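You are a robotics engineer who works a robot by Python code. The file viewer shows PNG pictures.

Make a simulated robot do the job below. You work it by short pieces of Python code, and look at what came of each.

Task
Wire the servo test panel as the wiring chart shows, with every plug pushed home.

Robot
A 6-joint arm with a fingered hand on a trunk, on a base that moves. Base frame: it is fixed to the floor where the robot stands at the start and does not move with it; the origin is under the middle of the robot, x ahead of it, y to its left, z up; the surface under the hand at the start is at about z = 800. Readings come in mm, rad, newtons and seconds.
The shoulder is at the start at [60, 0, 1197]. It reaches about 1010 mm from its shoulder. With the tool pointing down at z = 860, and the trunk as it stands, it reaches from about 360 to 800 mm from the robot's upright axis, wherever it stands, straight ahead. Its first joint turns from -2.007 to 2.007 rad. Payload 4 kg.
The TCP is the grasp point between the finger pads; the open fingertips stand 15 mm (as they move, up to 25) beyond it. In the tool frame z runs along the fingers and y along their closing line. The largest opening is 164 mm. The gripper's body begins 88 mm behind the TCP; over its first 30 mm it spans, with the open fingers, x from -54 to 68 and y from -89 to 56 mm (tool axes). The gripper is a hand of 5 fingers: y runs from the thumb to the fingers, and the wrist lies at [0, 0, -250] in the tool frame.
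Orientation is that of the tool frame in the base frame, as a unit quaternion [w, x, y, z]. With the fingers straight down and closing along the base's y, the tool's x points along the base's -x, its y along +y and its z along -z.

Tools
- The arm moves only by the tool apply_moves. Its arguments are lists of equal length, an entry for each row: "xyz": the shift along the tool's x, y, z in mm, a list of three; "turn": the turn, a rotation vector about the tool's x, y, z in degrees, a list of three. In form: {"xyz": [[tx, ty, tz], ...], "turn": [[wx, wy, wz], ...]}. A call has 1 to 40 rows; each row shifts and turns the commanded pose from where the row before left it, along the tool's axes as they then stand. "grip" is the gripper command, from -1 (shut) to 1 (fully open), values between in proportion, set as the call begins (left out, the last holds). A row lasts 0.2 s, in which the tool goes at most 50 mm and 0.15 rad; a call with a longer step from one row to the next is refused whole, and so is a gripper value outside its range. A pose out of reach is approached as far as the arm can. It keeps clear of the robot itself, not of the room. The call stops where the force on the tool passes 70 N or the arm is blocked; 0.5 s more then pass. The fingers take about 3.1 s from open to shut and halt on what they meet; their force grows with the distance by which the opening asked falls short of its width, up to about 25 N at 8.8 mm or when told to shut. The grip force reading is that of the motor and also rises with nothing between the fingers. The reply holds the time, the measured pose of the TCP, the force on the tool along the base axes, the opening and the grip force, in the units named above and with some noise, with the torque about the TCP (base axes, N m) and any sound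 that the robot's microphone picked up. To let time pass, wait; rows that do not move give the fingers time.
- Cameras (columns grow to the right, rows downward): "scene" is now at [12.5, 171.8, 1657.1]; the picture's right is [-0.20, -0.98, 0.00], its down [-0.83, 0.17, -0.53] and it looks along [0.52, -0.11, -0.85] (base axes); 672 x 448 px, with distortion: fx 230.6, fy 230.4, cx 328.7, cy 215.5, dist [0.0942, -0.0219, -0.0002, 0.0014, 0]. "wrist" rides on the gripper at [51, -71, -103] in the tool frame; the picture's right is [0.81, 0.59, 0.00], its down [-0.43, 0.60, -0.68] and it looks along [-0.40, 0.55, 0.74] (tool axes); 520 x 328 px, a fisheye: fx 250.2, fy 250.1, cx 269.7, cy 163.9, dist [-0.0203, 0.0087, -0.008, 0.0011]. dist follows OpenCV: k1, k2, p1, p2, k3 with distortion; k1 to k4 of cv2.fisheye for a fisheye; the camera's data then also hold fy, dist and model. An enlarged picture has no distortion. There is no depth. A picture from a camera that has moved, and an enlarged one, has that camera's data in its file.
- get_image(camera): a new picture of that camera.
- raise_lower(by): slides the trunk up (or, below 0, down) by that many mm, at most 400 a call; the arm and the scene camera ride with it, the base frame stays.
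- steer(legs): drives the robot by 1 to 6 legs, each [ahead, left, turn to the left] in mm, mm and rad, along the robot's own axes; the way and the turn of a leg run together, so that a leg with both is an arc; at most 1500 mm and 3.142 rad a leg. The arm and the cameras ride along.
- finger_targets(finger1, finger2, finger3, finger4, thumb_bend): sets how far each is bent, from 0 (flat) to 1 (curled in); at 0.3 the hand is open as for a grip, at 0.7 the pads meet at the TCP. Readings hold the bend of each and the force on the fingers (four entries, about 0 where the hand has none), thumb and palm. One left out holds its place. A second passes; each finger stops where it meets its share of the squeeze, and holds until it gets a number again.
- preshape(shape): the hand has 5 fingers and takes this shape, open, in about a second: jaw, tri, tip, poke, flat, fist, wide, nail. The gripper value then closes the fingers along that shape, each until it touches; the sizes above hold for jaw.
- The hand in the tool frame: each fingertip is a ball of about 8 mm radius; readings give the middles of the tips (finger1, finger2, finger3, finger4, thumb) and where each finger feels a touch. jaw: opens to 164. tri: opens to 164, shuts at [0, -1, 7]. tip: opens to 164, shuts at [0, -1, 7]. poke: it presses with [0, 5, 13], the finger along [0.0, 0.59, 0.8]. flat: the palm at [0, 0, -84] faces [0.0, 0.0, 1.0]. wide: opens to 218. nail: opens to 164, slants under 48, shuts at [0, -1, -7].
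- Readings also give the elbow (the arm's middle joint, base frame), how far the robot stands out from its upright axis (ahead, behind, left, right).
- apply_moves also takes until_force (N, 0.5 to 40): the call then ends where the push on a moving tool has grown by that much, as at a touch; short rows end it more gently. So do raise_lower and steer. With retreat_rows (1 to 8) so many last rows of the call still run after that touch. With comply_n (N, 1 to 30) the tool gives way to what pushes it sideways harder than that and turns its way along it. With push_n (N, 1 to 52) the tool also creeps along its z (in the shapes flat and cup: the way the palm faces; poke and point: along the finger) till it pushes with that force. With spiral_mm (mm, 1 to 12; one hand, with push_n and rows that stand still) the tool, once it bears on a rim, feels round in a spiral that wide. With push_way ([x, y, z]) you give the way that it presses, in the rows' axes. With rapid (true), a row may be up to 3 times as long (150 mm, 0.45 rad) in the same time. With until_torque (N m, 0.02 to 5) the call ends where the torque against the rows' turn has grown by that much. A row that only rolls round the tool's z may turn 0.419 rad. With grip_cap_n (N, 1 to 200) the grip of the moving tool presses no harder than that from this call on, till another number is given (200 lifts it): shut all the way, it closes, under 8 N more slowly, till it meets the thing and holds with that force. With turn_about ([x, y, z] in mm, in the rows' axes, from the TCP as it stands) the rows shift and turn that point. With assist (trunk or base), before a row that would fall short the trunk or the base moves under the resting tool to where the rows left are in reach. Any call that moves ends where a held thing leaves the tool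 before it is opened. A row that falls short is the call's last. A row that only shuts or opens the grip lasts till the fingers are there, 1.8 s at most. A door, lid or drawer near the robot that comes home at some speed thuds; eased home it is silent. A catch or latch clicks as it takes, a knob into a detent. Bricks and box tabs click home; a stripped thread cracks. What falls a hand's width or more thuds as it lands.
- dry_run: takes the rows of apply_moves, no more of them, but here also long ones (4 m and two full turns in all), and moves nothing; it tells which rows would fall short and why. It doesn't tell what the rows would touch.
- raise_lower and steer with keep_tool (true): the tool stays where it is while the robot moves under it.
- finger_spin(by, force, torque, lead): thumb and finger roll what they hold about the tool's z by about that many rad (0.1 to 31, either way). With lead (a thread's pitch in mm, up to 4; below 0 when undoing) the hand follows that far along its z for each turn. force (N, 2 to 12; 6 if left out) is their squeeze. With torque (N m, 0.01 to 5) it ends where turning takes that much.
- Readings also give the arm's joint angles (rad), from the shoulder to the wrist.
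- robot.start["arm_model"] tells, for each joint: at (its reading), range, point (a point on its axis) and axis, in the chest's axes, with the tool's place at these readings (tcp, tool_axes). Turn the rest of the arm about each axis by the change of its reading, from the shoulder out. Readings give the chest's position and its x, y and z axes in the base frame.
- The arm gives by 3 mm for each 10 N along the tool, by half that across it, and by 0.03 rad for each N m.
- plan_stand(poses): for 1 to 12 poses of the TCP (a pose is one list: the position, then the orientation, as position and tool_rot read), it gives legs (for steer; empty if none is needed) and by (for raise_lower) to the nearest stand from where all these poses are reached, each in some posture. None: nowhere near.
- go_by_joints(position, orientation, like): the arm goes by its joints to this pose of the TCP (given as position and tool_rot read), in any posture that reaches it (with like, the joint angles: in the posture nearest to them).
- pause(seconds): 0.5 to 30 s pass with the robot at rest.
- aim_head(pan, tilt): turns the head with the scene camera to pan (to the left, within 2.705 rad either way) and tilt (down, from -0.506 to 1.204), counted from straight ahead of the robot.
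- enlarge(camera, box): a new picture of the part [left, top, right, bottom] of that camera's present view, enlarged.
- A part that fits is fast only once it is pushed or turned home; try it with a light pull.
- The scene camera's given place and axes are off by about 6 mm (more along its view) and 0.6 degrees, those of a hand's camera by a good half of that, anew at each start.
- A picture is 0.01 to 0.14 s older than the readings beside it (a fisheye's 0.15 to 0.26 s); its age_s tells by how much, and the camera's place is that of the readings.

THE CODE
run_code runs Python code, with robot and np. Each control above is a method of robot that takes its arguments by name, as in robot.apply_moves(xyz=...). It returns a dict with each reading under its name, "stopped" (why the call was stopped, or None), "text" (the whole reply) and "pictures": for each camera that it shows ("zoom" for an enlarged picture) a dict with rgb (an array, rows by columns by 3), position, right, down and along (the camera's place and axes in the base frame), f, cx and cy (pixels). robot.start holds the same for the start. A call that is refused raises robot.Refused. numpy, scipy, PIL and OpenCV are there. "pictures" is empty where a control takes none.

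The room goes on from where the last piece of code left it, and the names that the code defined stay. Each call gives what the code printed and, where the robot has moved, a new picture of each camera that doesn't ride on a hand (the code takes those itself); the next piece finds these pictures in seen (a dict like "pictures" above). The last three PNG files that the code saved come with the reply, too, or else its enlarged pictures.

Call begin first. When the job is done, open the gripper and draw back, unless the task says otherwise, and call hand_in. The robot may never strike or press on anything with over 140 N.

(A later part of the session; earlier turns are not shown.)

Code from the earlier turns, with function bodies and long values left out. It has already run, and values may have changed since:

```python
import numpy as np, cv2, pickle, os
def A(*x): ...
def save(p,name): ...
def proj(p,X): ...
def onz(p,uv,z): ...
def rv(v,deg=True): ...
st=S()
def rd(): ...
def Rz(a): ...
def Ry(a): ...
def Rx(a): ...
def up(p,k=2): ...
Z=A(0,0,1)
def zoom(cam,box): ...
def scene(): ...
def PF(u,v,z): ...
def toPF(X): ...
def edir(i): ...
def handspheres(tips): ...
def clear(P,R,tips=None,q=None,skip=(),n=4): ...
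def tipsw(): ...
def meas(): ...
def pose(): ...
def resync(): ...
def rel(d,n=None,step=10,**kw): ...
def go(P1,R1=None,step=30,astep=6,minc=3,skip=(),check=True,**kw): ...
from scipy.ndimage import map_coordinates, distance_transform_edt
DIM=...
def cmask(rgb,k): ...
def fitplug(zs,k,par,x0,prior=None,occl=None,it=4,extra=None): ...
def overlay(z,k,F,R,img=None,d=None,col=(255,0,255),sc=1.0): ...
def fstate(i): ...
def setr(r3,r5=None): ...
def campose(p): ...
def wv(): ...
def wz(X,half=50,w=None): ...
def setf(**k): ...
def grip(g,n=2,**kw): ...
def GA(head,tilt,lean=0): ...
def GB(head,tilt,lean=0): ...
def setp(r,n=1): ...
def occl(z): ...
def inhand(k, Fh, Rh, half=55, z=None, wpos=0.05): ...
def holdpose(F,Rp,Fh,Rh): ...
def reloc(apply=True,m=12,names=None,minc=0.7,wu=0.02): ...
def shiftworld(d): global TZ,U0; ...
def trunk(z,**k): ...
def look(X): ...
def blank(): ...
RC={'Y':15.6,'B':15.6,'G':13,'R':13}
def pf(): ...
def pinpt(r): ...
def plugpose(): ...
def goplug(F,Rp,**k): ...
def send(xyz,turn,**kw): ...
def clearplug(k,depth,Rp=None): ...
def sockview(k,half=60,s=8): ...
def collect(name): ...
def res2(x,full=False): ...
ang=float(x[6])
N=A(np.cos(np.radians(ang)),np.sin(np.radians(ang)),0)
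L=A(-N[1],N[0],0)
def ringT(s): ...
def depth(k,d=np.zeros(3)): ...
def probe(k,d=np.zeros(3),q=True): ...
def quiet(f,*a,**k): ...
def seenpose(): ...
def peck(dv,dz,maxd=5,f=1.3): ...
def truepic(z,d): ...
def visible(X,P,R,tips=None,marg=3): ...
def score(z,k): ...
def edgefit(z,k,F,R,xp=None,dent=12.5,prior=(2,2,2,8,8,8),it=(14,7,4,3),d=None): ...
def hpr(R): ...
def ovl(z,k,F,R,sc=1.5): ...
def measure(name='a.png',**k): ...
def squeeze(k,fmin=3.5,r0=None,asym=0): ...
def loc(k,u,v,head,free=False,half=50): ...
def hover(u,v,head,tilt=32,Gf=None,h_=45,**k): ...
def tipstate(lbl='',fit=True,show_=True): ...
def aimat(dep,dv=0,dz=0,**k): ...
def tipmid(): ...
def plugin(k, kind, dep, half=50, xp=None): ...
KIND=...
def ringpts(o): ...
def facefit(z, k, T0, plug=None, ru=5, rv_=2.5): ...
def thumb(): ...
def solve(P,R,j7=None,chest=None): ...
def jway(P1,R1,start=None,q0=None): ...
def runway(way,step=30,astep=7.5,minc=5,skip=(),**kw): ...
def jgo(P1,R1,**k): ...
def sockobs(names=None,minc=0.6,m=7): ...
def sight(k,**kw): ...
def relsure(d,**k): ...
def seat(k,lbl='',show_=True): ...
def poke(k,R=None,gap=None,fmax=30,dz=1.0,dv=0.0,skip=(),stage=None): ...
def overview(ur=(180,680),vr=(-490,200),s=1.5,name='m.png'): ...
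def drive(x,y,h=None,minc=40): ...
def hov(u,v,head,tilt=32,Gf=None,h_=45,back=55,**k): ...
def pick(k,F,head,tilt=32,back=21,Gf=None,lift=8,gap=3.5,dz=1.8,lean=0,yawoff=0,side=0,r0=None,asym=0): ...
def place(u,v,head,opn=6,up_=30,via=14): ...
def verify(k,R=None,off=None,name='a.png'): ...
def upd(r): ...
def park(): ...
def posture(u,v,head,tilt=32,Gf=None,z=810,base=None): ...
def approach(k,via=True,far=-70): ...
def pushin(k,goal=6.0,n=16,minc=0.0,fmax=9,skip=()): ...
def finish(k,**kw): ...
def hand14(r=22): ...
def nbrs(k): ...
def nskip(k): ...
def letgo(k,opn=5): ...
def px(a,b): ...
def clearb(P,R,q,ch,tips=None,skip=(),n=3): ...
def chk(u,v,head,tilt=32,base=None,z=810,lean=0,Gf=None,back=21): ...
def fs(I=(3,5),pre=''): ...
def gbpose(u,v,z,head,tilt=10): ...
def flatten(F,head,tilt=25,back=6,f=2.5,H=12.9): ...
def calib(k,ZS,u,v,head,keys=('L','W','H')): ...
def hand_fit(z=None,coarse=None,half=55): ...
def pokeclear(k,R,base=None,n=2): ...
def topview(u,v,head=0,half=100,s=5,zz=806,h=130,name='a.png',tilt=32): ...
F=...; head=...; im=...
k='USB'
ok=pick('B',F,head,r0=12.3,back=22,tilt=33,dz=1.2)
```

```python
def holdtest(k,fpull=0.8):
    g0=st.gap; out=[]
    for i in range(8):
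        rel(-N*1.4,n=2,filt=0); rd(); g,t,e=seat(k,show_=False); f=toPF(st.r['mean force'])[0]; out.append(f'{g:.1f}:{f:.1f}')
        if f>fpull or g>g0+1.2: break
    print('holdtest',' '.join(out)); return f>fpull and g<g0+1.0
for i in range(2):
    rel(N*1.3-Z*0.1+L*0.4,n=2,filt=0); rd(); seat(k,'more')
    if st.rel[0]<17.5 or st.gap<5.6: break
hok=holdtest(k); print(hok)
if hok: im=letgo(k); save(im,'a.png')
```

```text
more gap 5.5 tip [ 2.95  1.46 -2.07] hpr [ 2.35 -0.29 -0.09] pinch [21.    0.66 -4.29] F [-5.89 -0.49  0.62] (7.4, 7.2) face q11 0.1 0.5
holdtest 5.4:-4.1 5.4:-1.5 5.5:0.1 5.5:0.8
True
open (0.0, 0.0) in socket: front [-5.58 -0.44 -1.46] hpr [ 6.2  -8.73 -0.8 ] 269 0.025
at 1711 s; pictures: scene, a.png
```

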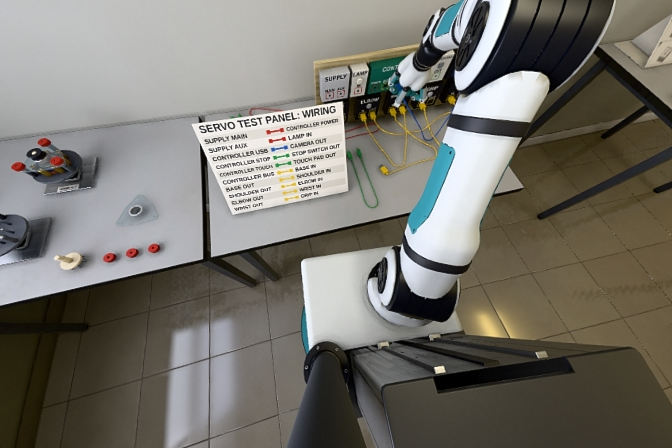

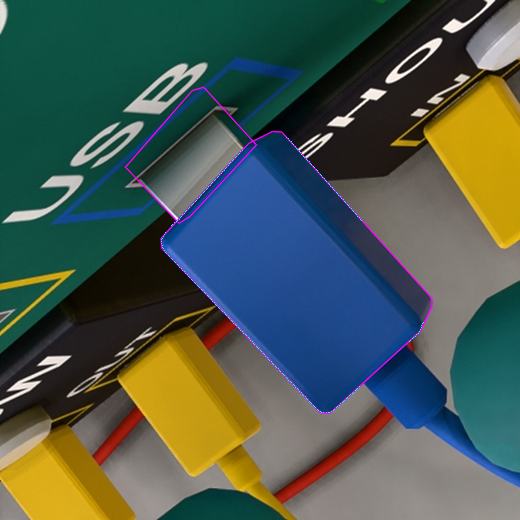

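```python
def regrip(k,tilt=42,back=19,r0=12.3,lean=0,gap=5.0,skip=()):
    kind=KIND[k]; F,Rp_,im=plugin(k,kind,DIM[kind]['Lm']-st.gap); F,Rp_,inf=edgefit(wz(F-N*12,50),kind,F,Rp_,prior=(4,1,1,6,6,6)); print('sag',toPF(F-st.T),hpr(Rp_))
    G=F-Rp_[:,0]*back; R=GA(0,tilt,lean); P=G-R@pinpt(RC[kind]); setp(RC[kind]+gap)
    go(P-N*16+Z*8,R,step=6,skip=skip); go(P,R,step=4,minc=0,skip=skip); setp(r0); rd(); fs((1,4))
    P,R=pose(); st.k=kind; st.Rh=R.T@Rz(ang+0.5*hpr(Rp_)[0])@Ry(hpr(Rp_)[1]); st.Fh=R.T@(F-P)
    return seat(k,'regrip')
def straighten(k,n=3):
    for i in range(n):
        gap,t,e=seat(k,'str'); lev=st.rel[0]+DIM[st.k]['Lm']
        if abs(e[0])<1.5 and abs(e[1])<1.5: break
        rel(L*np.clip(np.radians(e[0])*lev*0.9,-3,3)-Z*np.clip(np.radians(e[1])*lev*0.9,-3,3)+N*0.4,n=2,filt=0); rd()
regrip(k); straighten(k); save(ovl(st.z,'B',*plugpose()),'a.png')
```

```text
in socket: front [-5.15 -5.7  16.58] hpr [-31.86 -60.28  45.4 ] 94 0.041
sag [ 2.27 -3.48 14.33] [  5.36 -10.7   20.78]
 f1[12.93 -0.32  6.  ] F=0.0 t=None f4[10.78  0.49  6.4 ] F=0.7 t=[-10.8, -1.1, 16.1] ft [0.3, 0.2, 0.8]
BAD FIT 0 9
regrip gap -2.3 tip [10.62 -2.96 15.91] hpr [  2.68 -10.7   -0.  ] pinch [20.33  1.67 -0.12] F [-0.1   0.22  0.16] (0.0, 0.7) face q14 0.0 -0.1
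BAD FIT 1 0.436
str gap -2.2 tip [10.56 -2.96 15.91] hpr [  2.68 -10.7   -0.  ] pinch [20.33  1.67 -0.12] F [-0.1   0.22  0.16] (0.0, 0.7) face q14 0.1 -0.1
BAD FIT 27 0.074
str gap -2.7 tip [11.07 -1.87 18.91] hpr [  2.68 -10.7   -0.  ] pinch [20.09  1.39 -0.02] F [0.2  0.33 0.14] (0.1, 0.0) face q8 -0.3 0.2
str gap 6.5 tip [ 1.47 -5.59 18.16] hpr [17.85 -8.41 37.2 ] pinch [ 8.11 -6.13  3.53] F [ 0.4  -0.39 -0.01] (0.0, 0.0) face q19 -0.1 0.6
at 1720 s; pictures: scene, a.png
```

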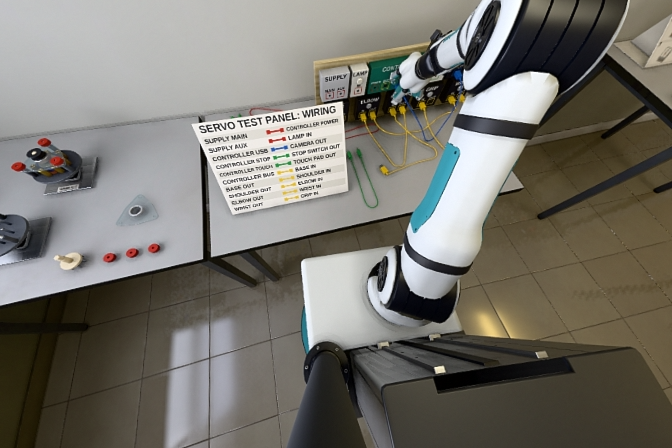

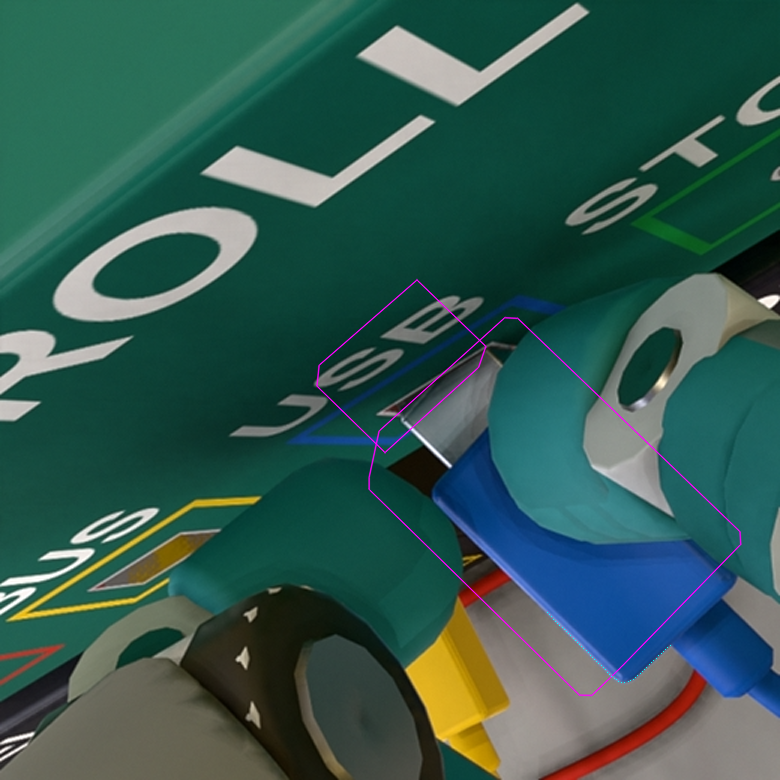

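```python
setp(21); rel(-N*25+Z*3,step=5); rd(); resync(); sight(k)
def plugin2(k,gap,half=50,starts=((0,0),(5,-8),(-5,-8),(8,-16),(0,-16),(0,-25),(12,-25)),z=None):
    kind=KIND[k]; Lm=DIM[kind]['Lm']; piv=st.T+N*(Lm-gap)*0.5+L*0.4-Z*0.6; z=z or wz(st.T-N*(gap+12),half); out=[]
    for h_,p_ in starts:
        R0=Rz(ang+h_)@Ry(p_); F0=piv-R0[:,0]*(gap+(Lm-gap)*0.5)
        F,Rp_,inf=edgefit(z,kind,F0,R0,prior=(3,0.7,0.7,2,8,8),it=(20,12,7,4,3)); ok=np.linalg.norm(F-F0)<5 and inf['rms']<0.06
        out.append((inf['n']*ok,len(out),F,Rp_,inf,z['pts']))
        if ok and inf['n']>230 and inf['rms']<0.035: break
    n,_,F,Rp_,inf,z['pts']=max(out,key=lambda t:t[:2]); print('in socket: front',toPF(F-st.T),'hpr',hpr(Rp_),n,inf['rms'])
    return F,Rp_,ovl(z,kind,F,Rp_,1.0),n
F,Rp_,im,n=plugin2(k,5.6); save(im,'a.png')
```

```text
sight [ 0.17  1.27 -0.05] rms 0.04 AUX LAMP POWER BUS GO
in socket: front [-5.94 -1.2  -3.3 ] hpr [ 16.25 -12.8   -6.17] 186 0.018
at 1723 s; pictures: scene, a.png
```

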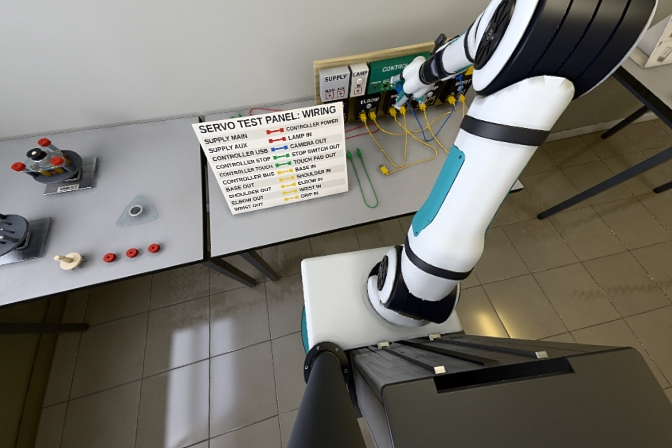

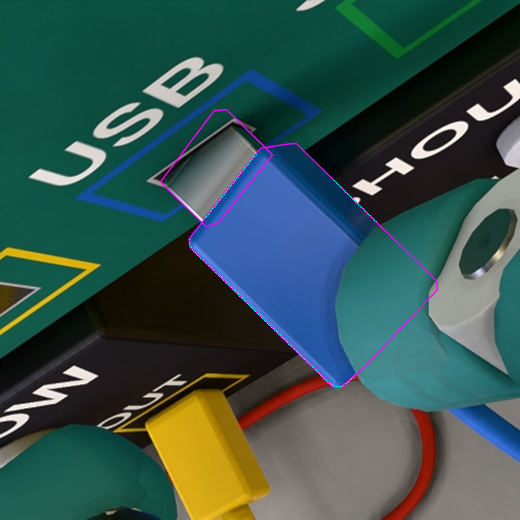

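```python
def regrip(k,F,Rp_,tilt=40,back=19,r0=12.3,lean=0,gap=5.5,skip=(),yaw=None):
    kind=KIND[k]; e=hpr(Rp_); G=F-Rp_[:,0]*back; R=GA(e[0] if yaw is None else yaw,tilt,lean); P=G-R@pinpt(RC[kind]); setp(RC[kind]+gap)
    go(P-N*4+Z*18,R,step=6,astep=4,skip=skip); go(P,R,step=4,minc=0,skip=skip); rd(); st.z0=wz(F-N*12,55); print('pre',pf(),end=' ')
    setp(r0); rd(); fs((1,4))
    P,R=pose(); st.k=kind; st.Rh=R.T@Rp_; st.Fh=R.T@(F-P)
    return seat(k,'regrip')
regrip(k,F,Rp_,tilt=34); save(st.z0['rgb'],'b.png'); save(ovl(st.z,'B',*plugpose()),'a.png')
```

```text
pre (0.0, 0.1)  f1[15.03  0.99  8.8 ] F=6.0 t=[8.5, -4.1, 9.8] f4[14.96 -0.87  8.  ] F=6.3 t=[-8.2, -3.1, 7.8] ft [0.1, -0.4, 0.1]
regrip gap 6.4 tip [ 1.33  1.21 -0.6 ] hpr [ 15.62 -18.62  -5.28] pinch [18.82  0.13  0.05] F [0.25 1.   0.27] (6.0, 6.3) face q14 -0.1 -0.8
at 1729 s; pictures: scene, b.png, a.png
```

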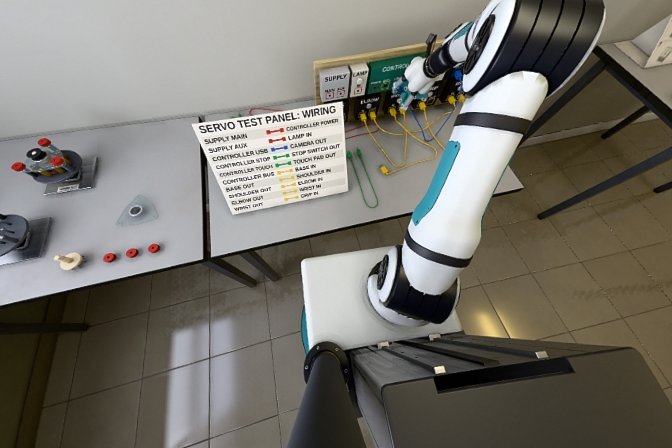

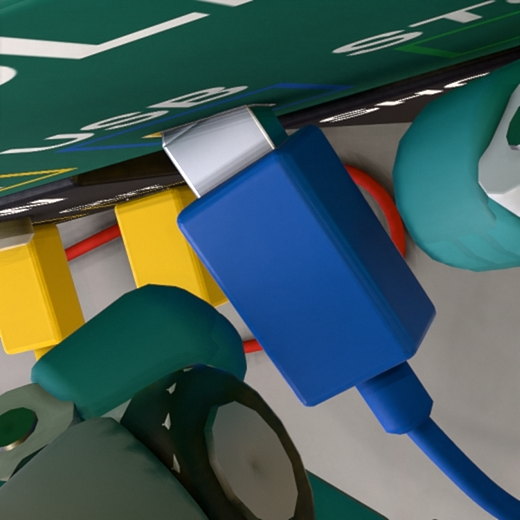

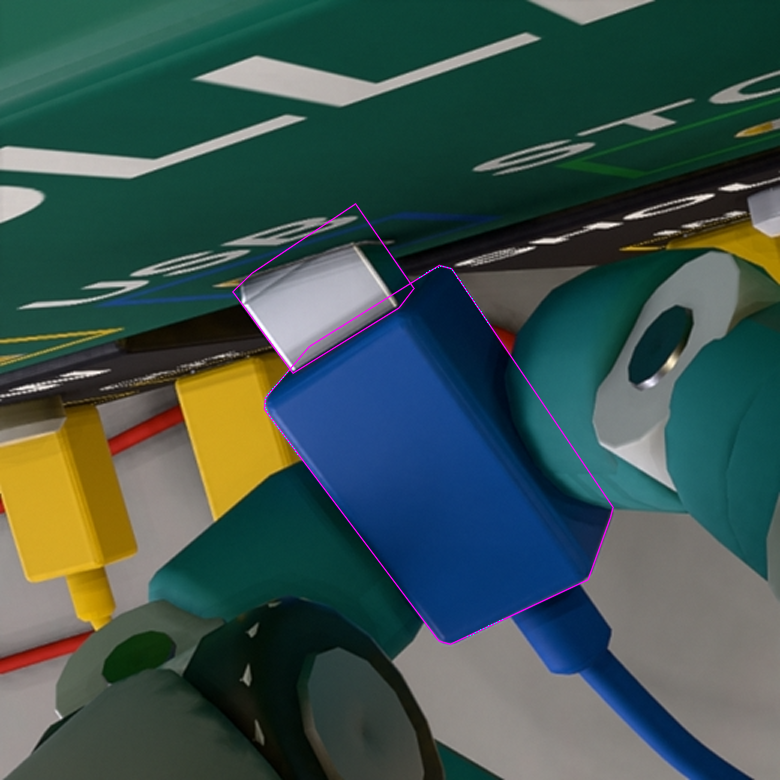

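```python
F,Rp_=plugpose(); tip=F+Rp_[:,0]*DIM['B']['Lm']; e=hpr(Rp_); Rn=Rz(ang)@Ry(e[1]+0)
P1,R1=holdpose(tip+N*1.2-Rn[:,0]*DIM['B']['Lm'],Rn,st.Fh,st.Rh); print(clear(P1,R1))
go(P1,R1,step=2,astep=3,minc=2,filt=0); rd(); seat(k,'yawed')
for i in range(7):
    gap,t,e=seat(k,'lev'); lev=st.rel[0]+DIM[st.k]['Lm']; f=toPF(st.r['mean force'])
    if st.inf['n']<50 or (abs(e[0])<2 and abs(e[1])<2) or abs(t[2]+0.7)>2.2: break
    rel(L*np.clip(np.radians(e[0])*lev*0.8,-2,2)-Z*np.clip(np.radians(e[1])*lev*0.8,-2,2)+N*np.clip((2.5+f[0])*0.7,-1,1.2),n=2,filt=0); rd()
save(ovl(st.z,'B',*plugpose()),'a.png'); print(clear(*pose()))
```

```text
[(14.0, 'upper', 'f1l2'), (27.1, 'lower', 'f1l2'), (44.6, 'knob', 'f1l2'), (46.0, 'board', 'f1l2')]
yawed gap 6.9 tip [ 1.09  1.24 -0.41] hpr [  4.48 -19.96  -0.08] pinch [18.02  0.1   0.04] F [-1.3  -2.43 -0.03] (7.6, 5.3) face q30 0.4 -0.5
lev gap 6.9 tip [ 1.06  1.2  -0.32] hpr [  4.6  -19.84  -0.04] pinch [18.02  0.01  0.18] F [-1.3  -2.43 -0.03] (7.6, 5.3) face q30 0.4 -0.5
lev gap 7.4 tip [ 0.76  1.09 -0.26] hpr [  1.27 -17.05   4.21] pinch [17.83  1.09  0.07] F [-2.88 -1.73 -1.08] (6.9, 5.5) face q29 0.8 -0.5
lev gap 7.4 tip [ 0.84  0.93 -0.18] hpr [ -0.02 -12.93   6.82] pinch [18.51  0.37  0.26] F [-2.59 -1.06 -1.36] (6.9, 5.7) face q29 0.9 -0.6
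lev gap 7.5 tip [0.88 0.38 0.55] hpr [-0.27 -9.92  7.46] pinch [18.52  0.46  0.36] F [-1.66 -1.19 -1.82] (6.8, 5.7) face q30 1.1 -0.1
lev gap 7.3 tip [ 1.13  1.04 -0.34] hpr [ 1.59 -3.62  6.49] pinch [18.05 -0.01  0.5 ] F [-2.46 -1.66 -1.69] (7.1, 5.5) face q29 1.3 -0.5
lev gap 7.4 tip [1.14 0.85 0.1 ] hpr [ 0.98 -1.4   6.86] pinch [17.78 -0.23  0.67] F [-2.72 -2.35 -1.55] (7.4, 5.7) face q29 1.1 -0.2
[(12.9, 'upper', 'f1l1'), (33.5, 'lower', 'f1l2'), (44.9, 'board', 'f1l1'), (52.1, 'knob', 'f1l2')]
at 1739 s; pictures: scene, a.png
```

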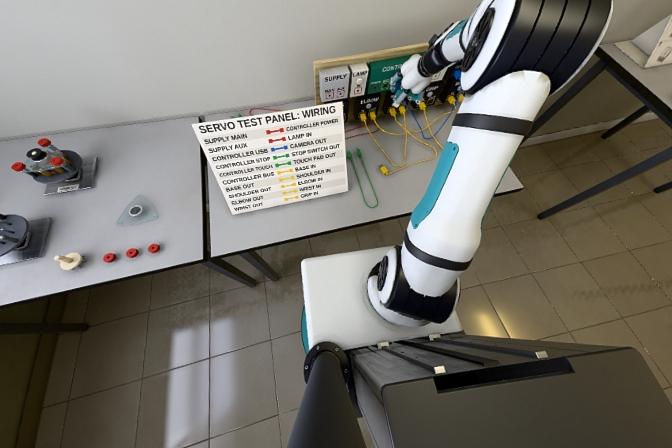

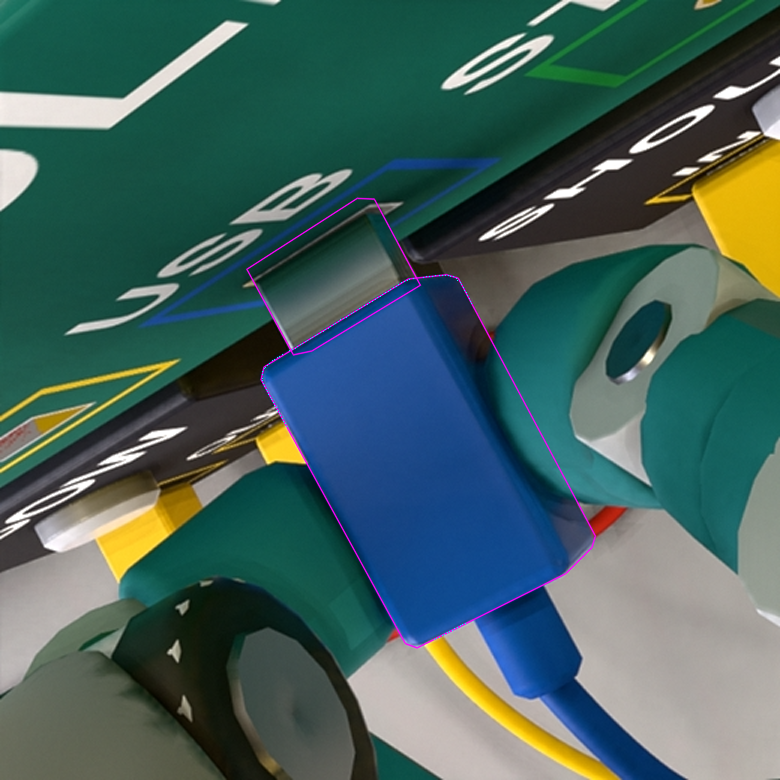

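```python
F,Rp_=plugpose(); e=hpr(Rp_); P,R=pose(); Q=rv(N*(-e[2]*0.9)); P1=F+Q@(P-F)-L*1.0-Z*0.6-N*0.8
go(P1,Q@R,step=2,astep=3,minc=2,filt=0); rd(); seat(k,'rolled')
setp(11.0); rd(); seat(k,'firm')
def pushhome(k,fmax=13,n=14,skip=(),xmin=10):
    gap,t,e=seat(k,show_=False); st.snd=False; out='steps'
    for i in range(n):
        lev=st.rel[0]+DIM[st.k]['Lm']; f=toPF(st.r['mean force'])
        corr=L*np.clip(np.radians(e[0])*lev*0.4+f[1]*0.25,-0.8,0.8)+Z*np.clip(-np.radians(e[1])*lev*0.4+f[2]*0.15,-0.8,0.8)
        rel(N*1.5+corr,n=2,filt=0); rd(); gap,t,e=seat(k,show_=False); c=clear(*meas(),skip=skip)[0]; f=toPF(st.r['mean force'])
        print(f"gap {gap:.1f} tip{t[1:]} hpr{np.round(e,1)} x{st.rel[0]:.1f} z{st.rel[2]:.1f} F{np.round(f,1)} {pf()} {c if c[0]<3 else ''}")
        if st.snd: out='snap'
        elif st.inf['n']<50: out='blind'
        elif st.rel[0]<xmin or min(pf())<1.5: out='slip'
        elif c[0]<1.5: out='near '+c[1]
        elif f[0]<-fmax or abs(f[1])>5 or abs(f[2])>5: out='force'
        elif abs(e[0])>8 or abs(e[1])>8: out='tilt'
        else: continue
        break
    print(out); return out
res_=pushhome(k); save(ovl(st.z,'B',*plugpose()),'a.png')
```

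```text
rolled gap 6.9 tip [ 1.58  1.3  -0.62] hpr [ 2.28 -1.4   1.12] pinch [17.9  -0.08  0.51] F [-2.31 -1.27 -0.89] (6.9, 6.1) face q27 0.0 -1.0
firm gap 7.1 tip [ 1.34  0.88 -0.88] hpr [-6.55  1.83 -4.56] pinch [14.98  0.92 -0.25] F [-1.54 -0.48 -0.46] (3.9, 3.4) face q26 0.0 -1.1
gap 7.2 tip[ 0.66 -0.05] hpr[-3.4 -1.5 -4.7] x14.2 z-0.3 F[-3.   0.1 -0.1] (3.9, 3.6) 
gap 7.0 tip[ 0.87 -0.71] hpr[-3.1 -0.  -5.1] x14.2 z-0.6 F[-3.2 -0.7 -0.8] (3.9, 3.6) 
gap 6.9 tip[ 0.88 -0.65] hpr[-1.2 -1.3 -4.3] x13.4 z-0.6 F[-3.4 -0.1 -0.4] (3.8, 3.5) 
gap 6.8 tip[ 0.66 -0.41] hpr[-0.9 -0.4  1.6] x11.3 z-0.7 F[-2.9 -0.5 -0.5] (3.7, 3.2) 
gap 7.4 tip[ 1.04 -0.64] hpr[ 2.3 -0.8 -4.3] x8.5 z-1.4 F[-1.3 -0.6 -0.2] (2.0, 1.9) 
slip
at 1752 s; pictures: scene, a.png
```

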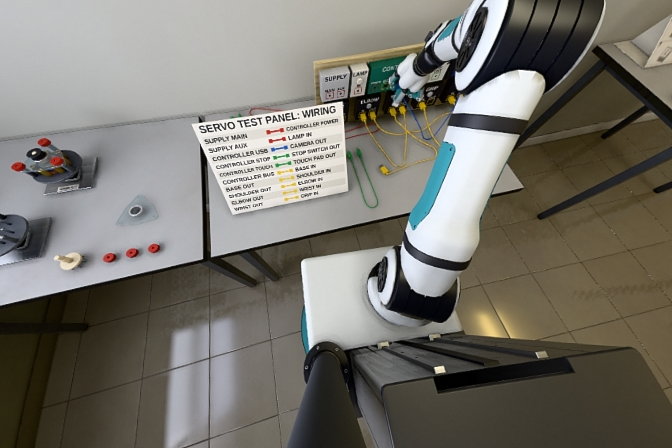

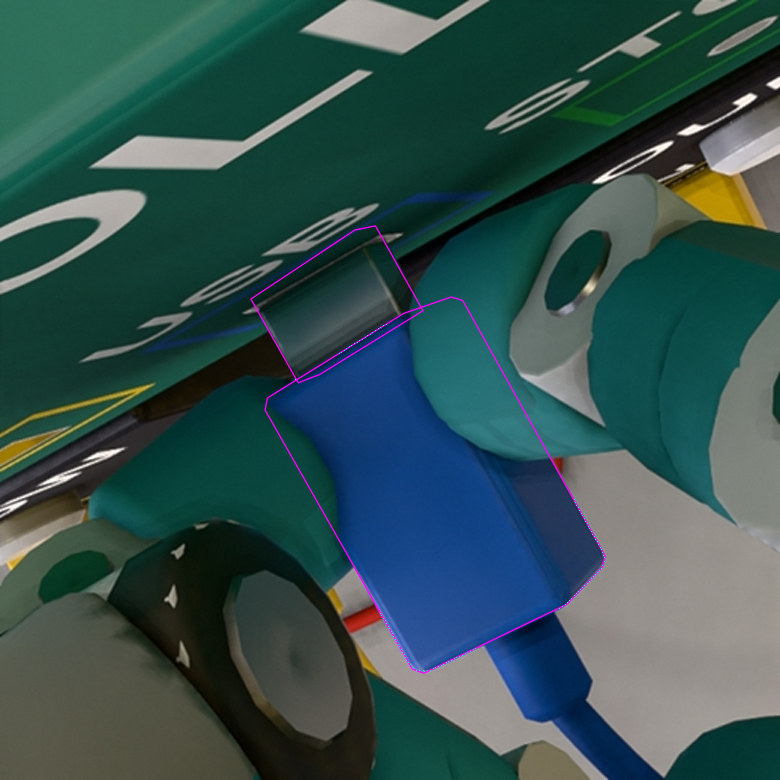

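```python
setp(12.5); rd(); seat(k,'resq'); print(clear(*meas()),hpr(pose()[1]@GA(0,0).T@Rz(ang))); save(ovl(st.z,'B',*plugpose()),'a.png')
```

```text
BAD FIT 0 9
resq gap 7.3 tip [ 1.21  1.04 -0.64] hpr [ 2.32 -0.83 -4.31] pinch [ 8.76 -0.45 -1.98] F [ 0.07 -0.17  0.16] (0.1, 0.1) face q20 0.1 -0.6
[(5.7, 'upper', 'f5l0'), (33.7, 'lower', 'f4l2'), (37.7, 'board', 'f5l0'), (55.9, 'knob', 'f1l2')] [  2.98 -33.87  -1.27]
at 1753 s; pictures: scene, a.png
```

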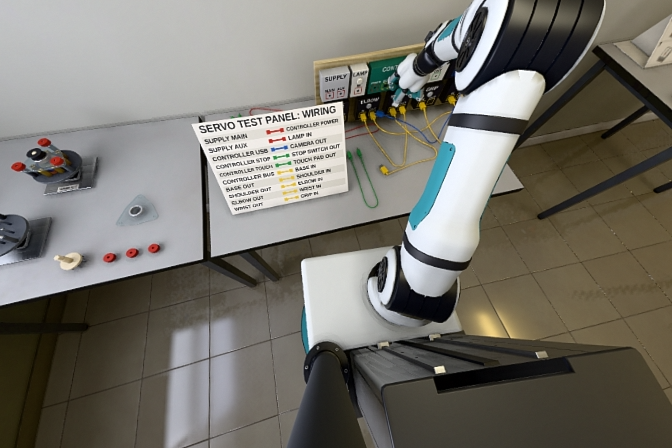

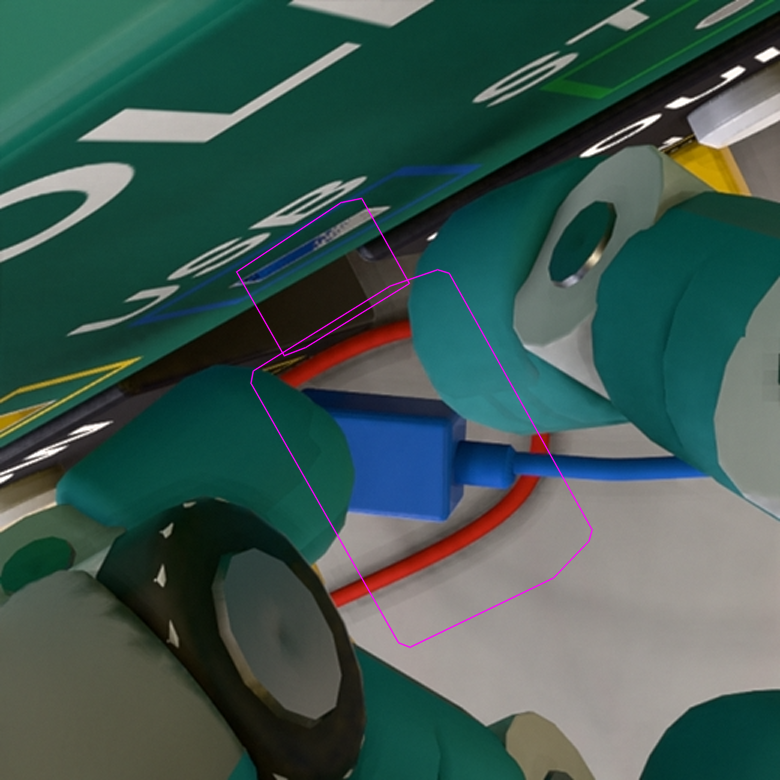

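```python
setp(20); rel(-N*70+Z*30,step=12); z=topview(570,-80,head=0,half=110,s=4.5,h=170,tilt=36); save(z['rgb'],'b.png')
sc=scene(); uv=proj(sc,PF(570,-80,830)); save(zoom('scene',[uv[0]-45,uv[1]-30,uv[0]+45,uv[1]+30])['rgb'],'c.png')
```

```text
at 1757 s; pictures: scene, a.png, b.png, c.png
```

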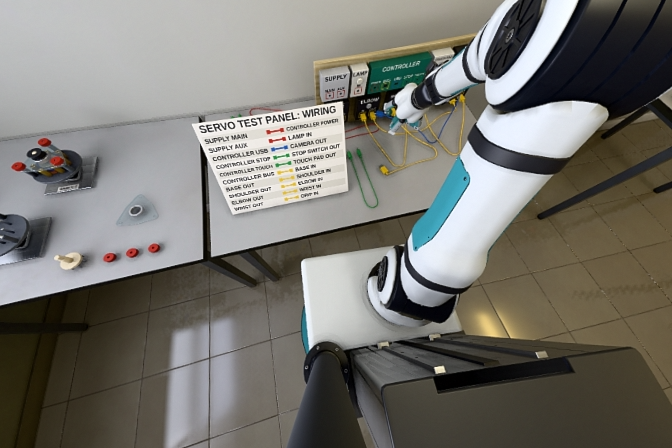

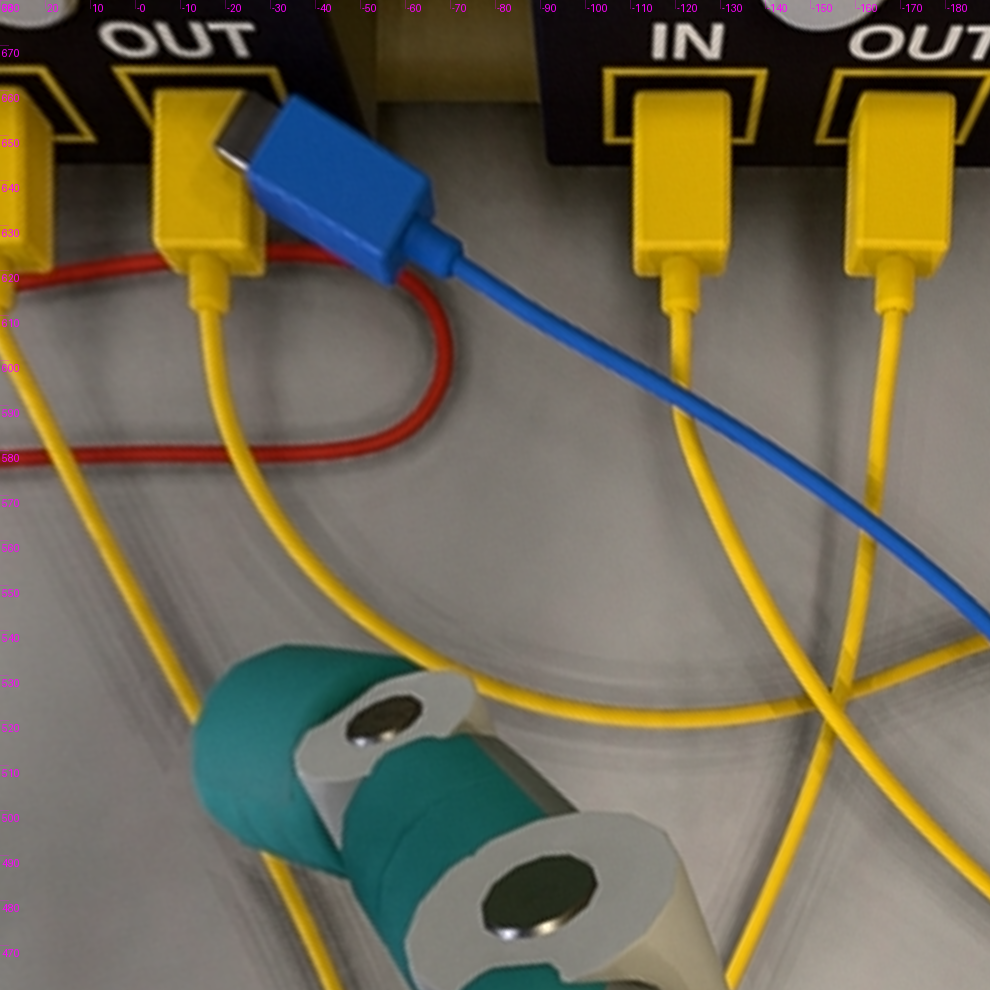

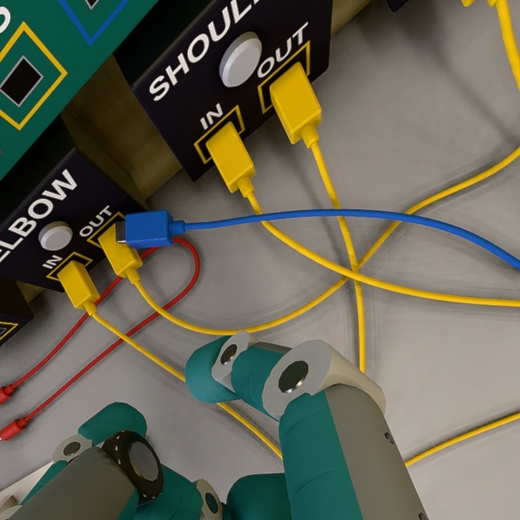

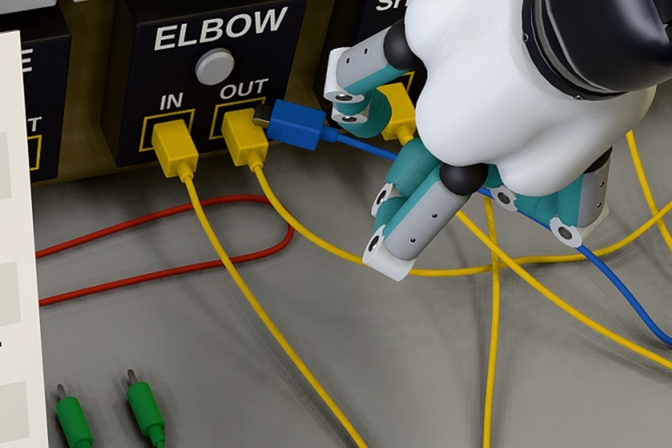

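```python
za=z; P,R=pose(); go(P-N*60+Z*(-60),GA(0,50)); rd(); zb=wz(PF(585,-90,860),110); print(toPF(za['position']),toPF(zb['position']))
def cordpts(z,k):
    m=cmask(z['rgb'],k).astype(np.uint8); dt=distance_transform_edt(m); mx=cv2.dilate(dt.astype(np.float32),np.ones((3,3),np.uint8)); yy,xx=np.nonzero((dt>=mx-0.01)&(dt>1.2)); return np.stack([xx,yy],1).astype(float),dt[yy,xx]
def cord3d(za,zb,k,rmax=3.2,zr=(802,980),step=6):
    pa,da=cordpts(za,k); pb,db=cordpts(zb,k); out=[]; from scipy.spatial import cKDTree; T=cKDTree(pb)
    for p in pa[::step]:
        zs=np.arange(zr[0],zr[1],0.5); X=np.array([onz(za,p,t) for t in (zr[0],zr[1])]); XX=X[0]+(X[1]-X[0])*((zs-zr[0])/(zr[1]-zr[0]))[:,None]
        d,_=T.query(proj(zb,XX)); j=d.argmin()
        if d[j]<2: out.append(toPF(XX[j]))
    return np.array(out)
c3=cord3d(za,zb,'B'); c3=c3[np.argsort(-c3[:,1])]; print(np.round(c3[::2])); save(zb['rgb'],'a.png')
```

```text
[ 486.67 -106.42 1097.27] [ 396.49 -106.74 1033.18]
[[ 604.  -62.  868.]
 [ 590.  -84.  866.]
 [ 587.  -89.  866.]
 [ 573. -117.  860.]
 [ 571. -122.  858.]
 [ 568. -128.  856.]
 [ 565. -133.  856.]
 [ 561. -140.  854.]
 [ 557. -146.  852.]
 [ 552. -152.  852.]
 [ 550. -157.  850.]
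 [ 547. -162.  849.]
 [ 539. -172.  846.]
 [ 535. -177.  846.]]
at 1759 s; pictures: scene, a.png
```

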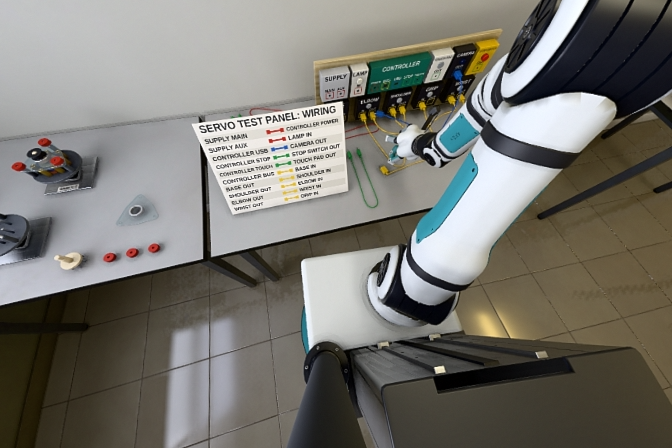

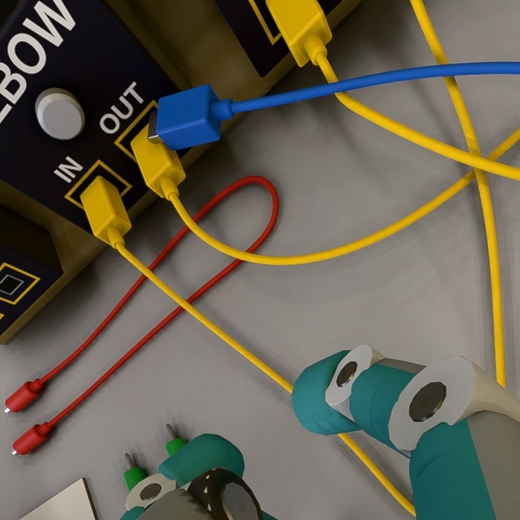

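```python
best=None
for h_ in (50,60):
  for r_ in (0,-20,20):
    R0=Rz(ang+h_)@Rx(r_); F0=PF(616,-41,869)
    par=lambda x:(F0+R0@x[:3],R0@rv(x[3:]),None)
    o=fitplug([za,zb],'B',par,np.zeros(6),lambda x:np.r_[x[:3]*0.02,x[3:]*0.005],None,it=5)
    if best is None or o[1]>best[1]: best=(par(o[0]),o[1])
Fb,Rb,_=best[0]; print(toPF(Fb),hpr(Rb),best[1])
save(np.hstack([overlay(za,'B',Fb,Rb),overlay(zb,'B',Fb,Rb)]),'a.png')
def bez(pts,n=25):
    pts=np.array(pts,float); t=np.r_[0,np.cumsum(np.linalg.norm(np.diff(pts,axis=0),axis=1))]; s=np.linspace(0,t[-1],n); return np.array([PF(*[np.interp(x,t,pts[:,i]) for i in range(3)]) for x in s])
cords=np.vstack([bez([(587,-120,859),(565,-120,855),(540,-132,843),(510,-152,830)]),bez([(587,-160,859),(550,-157,848),(510,-148,825)]),bez([(587,-35,859),(560,-38,852),(535,-55,840),(515,-90,825),(515,-150,820)]),bez([(590,-84,866),(573,-117,860),(547,-162,849),(520,-200,840)])])
def tipsat(r): return [edir(1)*r+Z*7,A(16.6,21.5,-31.3),A(-16.8,22.1,-31.7),edir(4)*r+Z*7,A(-0.6,28.3,-40.8)]
out=[]; e=hpr(Rb)
for back in (19,24):
 for yaw in (-15,-8,0):
  for tilt in (20,30,40,50,60):
   for lean in (-10,0,10):
    for G_ in (GA,GB):
     R=Rb@Rz(-ang)@G_(yaw,tilt,lean); P=Fb-Rb[:,0]*back-R@pinpt(15.6); tp=tipsat(19.5); c=clear(P,R,tp)[0]; C,rad,nm=handspheres(tp); X=P+C@R.T
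     dc=(np.linalg.norm(X[:,None]-cords[None],axis=2).min(1)-rad-2).min(); out.append((min(c[0],dc+5),c,round(dc,1),back,yaw,tilt,lean,G_.__name__))
for o in sorted(out,key=lambda t:-t[0])[:8]: print(o)
```

```text
[612.34 -48.68 868.95] [56.74 -2.45 -2.12] 0.6891891891891891
(2.5, (2.5, 'plugSI', 'f4l1'), np.float64(4.3), 24, -15, 60, -10, 'GB')
(1.1, (1.1, 'plugEO', 'f1l2'), np.float64(1.6), 19, -15, 60, -10, 'GB')
(0.8, (0.8, 'lower', 'f4l1'), np.float64(-1.3), 24, -8, 60, -10, 'GB')
(-0.7, (-0.7, 'lower', 'f1l1'), np.float64(-4.7), 24, -15, 40, -10, 'GA')
(-0.9, (-0.9, 'plugSI', 'f2l1'), np.float64(-5.9), 19, -15, 60, -10, 'GA')
(-1.9, (-1.9, 'lower', 'f4l1'), np.float64(-1.7), 19, -8, 60, -10, 'GB')
(-2.1, (-2.1, 'lower', 'f1l1'), np.float64(-6.8), 19, -15, 50, -10, 'GA')
(-2.3, (-2.3, 'upper', 'f3l0'), np.float64(5.9), 24, -15, 50, -10, 'GB')
at 1759 s; pictures: a.png
```

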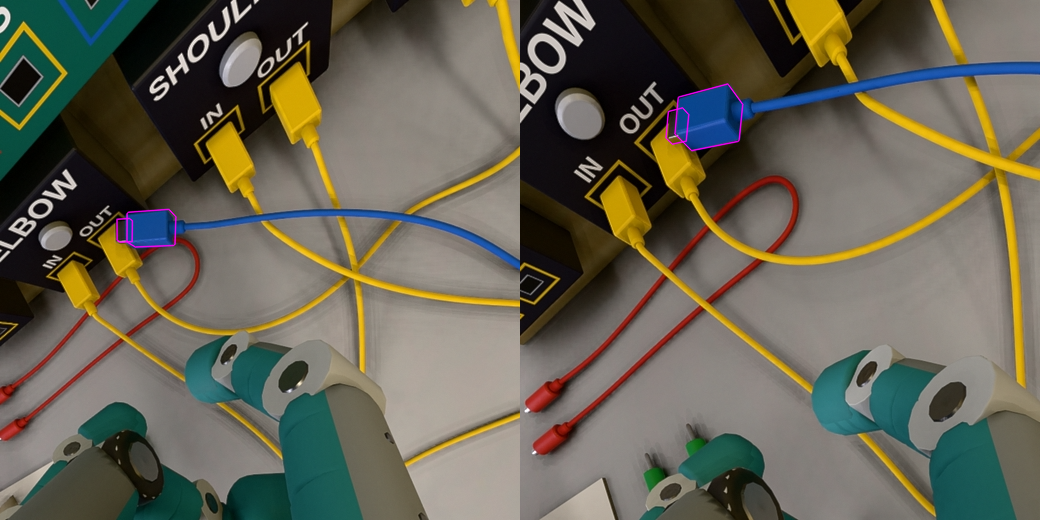

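```python
out=[]; ycords=cords[:75]; bcord=cords[75:]
for s_,Cp in ((0,PF(588,-87,866)),(1,PF(583,-96,865))):
 for hh_ in (20,35,50,60):
  for tilt in (0,12,24,36):
   for lean in (-45,-30,-15,0):
    for G_ in (GA,GB):
     R=G_(hh_,tilt,lean); P=Cp+R[:,2]*9-R@pinpt(7); tp=tipsat(15); c=clear(P,R,tp)[0]; C,rad,nm=handspheres(tp); X=P+C@R.T
     dc=(np.linalg.norm(X[:,None]-ycords[None],axis=2).min(1)-rad-2).min(); db=(np.linalg.norm(X[:,None]-bcord[None],axis=2).min(1)-rad-2).min()
     out.append((round(min(c[0],dc+3,db*3+3),1),c,round(dc,1),round(db,1),s_,hh_,tilt,lean,G_.__name__))
for o in sorted(out,key=lambda t:-t[0])[:10]:
    R=globals()[o[-1]](*o[5:8]); print(o,solve(PF(585,-90,860),R)[0])
```

```text
(8.1, (8.1, 'plugSI', 'f4l2'), np.float64(6.2), np.float64(4.8), 0, 60, 36, -45, 'GB') 0.18968850482266397
(np.float64(7.1), (7.1, 'plugSI', 'f4l2'), np.float64(4.1), np.float64(6.1), 0, 60, 24, -45, 'GB') 0.36307780442926507
(6.8, (6.8, 'lower', 'f1l1'), np.float64(5.2), np.float64(5.1), 0, 50, 36, -30, 'GA') 0.8411257154212719
(6.4, (6.4, 'plugSI', 'f1l2'), np.float64(5.3), np.float64(4.7), 0, 35, 36, -30, 'GA') 0.7364145060240985
(5.8, (5.8, 'plugSI', 'f4l2'), np.float64(5.0), np.float64(6.1), 0, 50, 36, -45, 'GB') 0.3325685342367741
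(5.7, (5.7, 'lower', 'f1l1'), np.float64(10.0), np.float64(5.4), 0, 50, 24, -30, 'GA') 0.8172766778817206
(5.0, (5.0, 'plugSI', 'f1l2'), np.float64(4.9), np.float64(5.0), 0, 35, 24, -30, 'GA') 0.7698362936525576
(np.float64(4.8), (5.1, 'plugSI', 'f4l2'), np.float64(1.8), np.float64(6.1), 0, 50, 24, -45, 'GB') 0.391951468343128
(4.2, (4.2, 'lower', 'f1l1'), np.float64(3.6), np.float64(5.4), 0, 60, 24, -30, 'GA') 0.87481904606009
(3.5, (3.5, 'lower', 'f1l1'), np.float64(1.7), np.float64(5.0), 0, 50, 36, -15, 'GA') 0.7012647365165492
at 1759 s; pictures: none, as the robot has not moved
```

```python
R=GA(48,32,-32); Cp=PF(587.5,-88,866); P=Cp+R[:,2]*8-R@pinpt(7); setp(16)
print(clear(P,R)); jgo(P-R[:,2]*45-N*10,R,step=15,astep=5); rd(); z=wz(Cp,60); im=z['rgb'].copy(); u_,v_=proj(z,Cp); cv2.circle(im,(int(u_),int(v_)),4,(255,0,255),1); save(im,'b.png')
go(P,R,step=5,until_force=3); rd(); z=wz(Cp,60); im=z['rgb'].copy(); u_,v_=proj(z,Cp); cv2.circle(im,(int(u_),int(v_)),4,(255,0,255),1); save(im,'a.png'); print(pf(),st.r['ft_force'])
```

```text
[(7.0, 'lower', 'f1l1'), (8.5, 'plugSI', 'f1l2'), (14.6, 'plugSO', 'f2l1'), (19.4, 'knob', 'f1l1')]
(0.1, 0.0) [0.6, -0.7, 0.2]
at 1767 s; pictures: scene, b.png, a.png
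```

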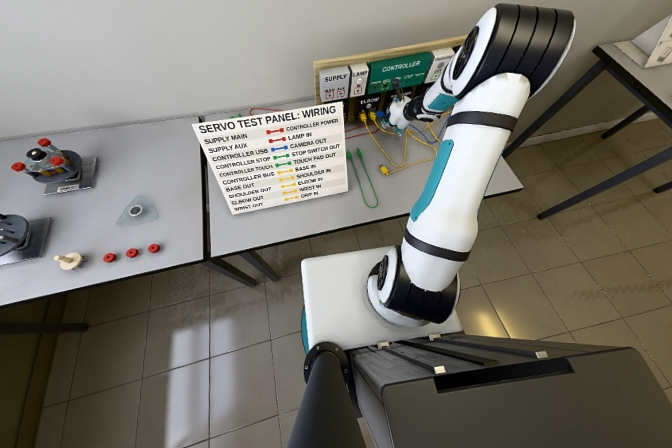

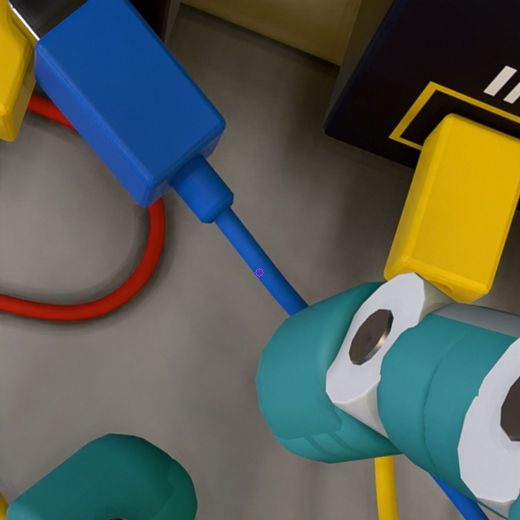

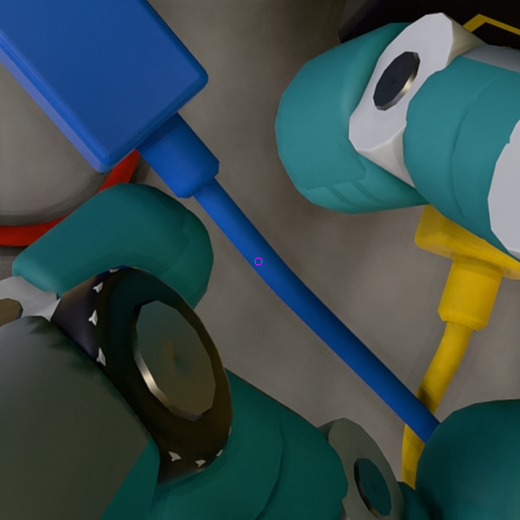

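```python
setp(6.0); rd(); fs((1,4)); save(wz(Cp,70)['rgb'],'a.png')
relsure(Z*22-N*6,step=3); relsure(Z*12-N*30,step=5); rd(); fs((1,4)); save(up(wv(),2),'b.png')
sc=scene(); uv=proj(sc,PF(560,-80,880)); save(zoom('scene',[uv[0]-45,uv[1]-30,uv[0]+45,uv[1]+30])['rgb'],'c.png')
```

```text
f1[9.49 0.56 5.8 ] F=0.0 t=None f4[ 7.91 -0.57  5.9 ] F=0.1 t=None ft [0.0, -0.6, 0.2]
 f1[9.49 0.56 5.8 ] F=0.0 t=None f4[ 7.91 -0.57  5.9 ] F=0.0 t=None ft [0.2, 0.1, 0.3]
at 1773 s; pictures: scene, a.png, b.png, c.png
```

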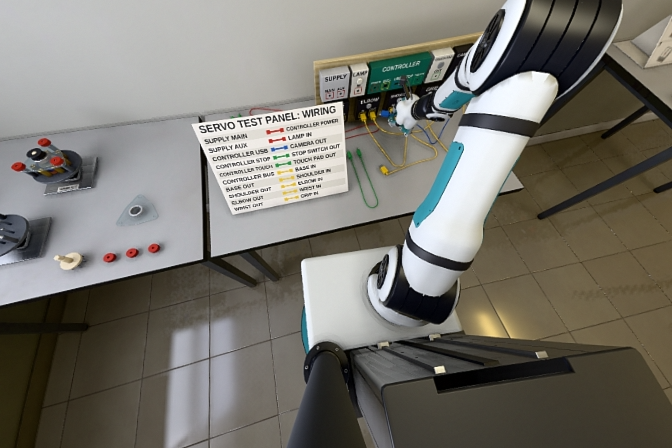

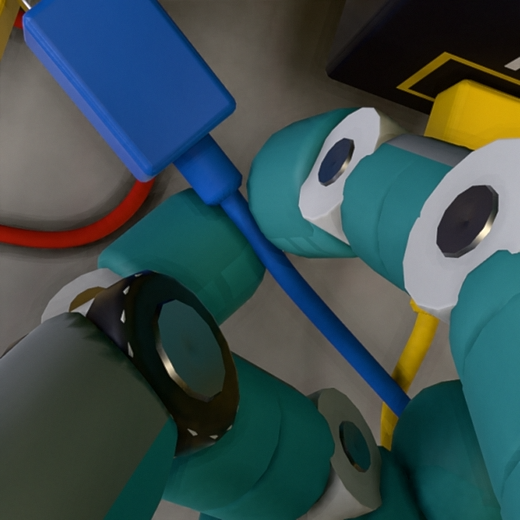

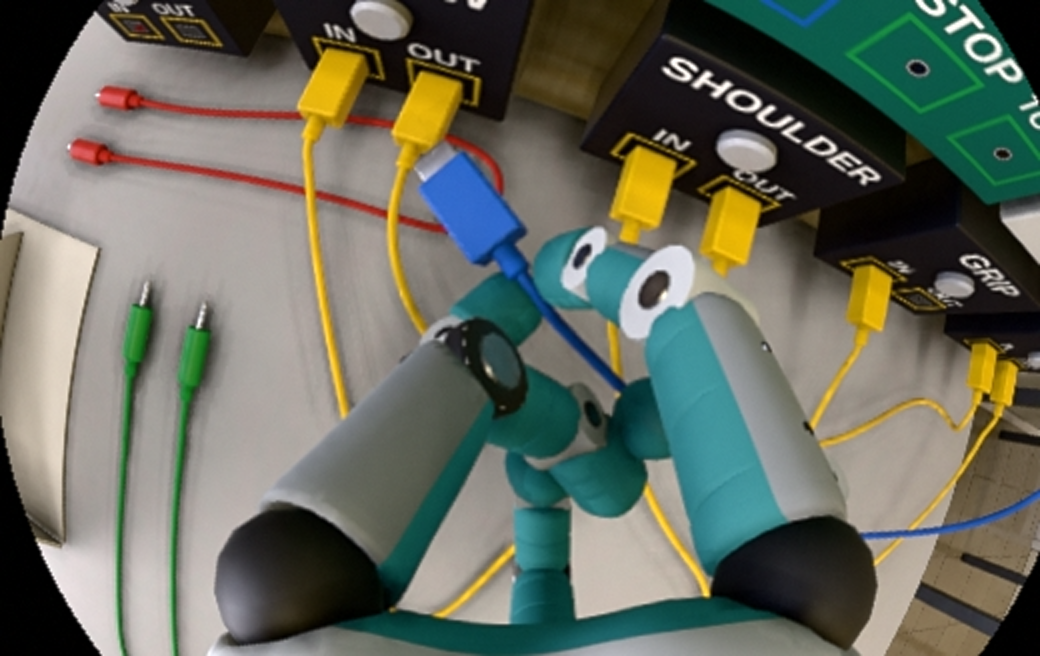

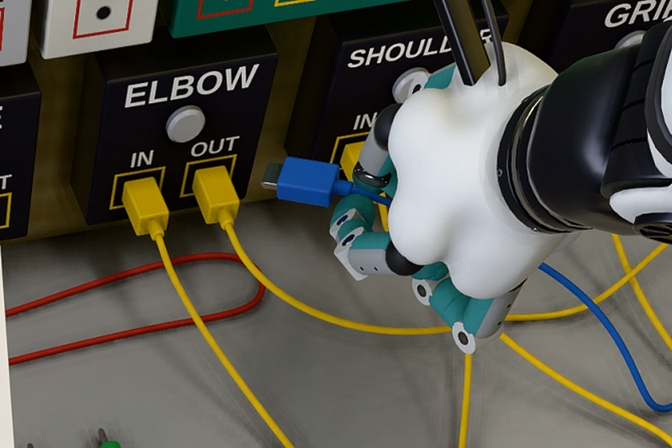

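```python
def cage(u,v,z,h_,t,l=0):
    R=GA(h_,t,l); return PF(u,v,z)-R@pinpt(8),R
way=[pose(),cage(510,-130,890,42,30,-18),cage(465,-200,875,30,26,-5),cage(462,-248,850,20,24,0)]
runway(way,step=8,astep=3); rd(); save(up(wv(),2),'b.png')
```

```text
at 1779 s; pictures: scene, b.png
```

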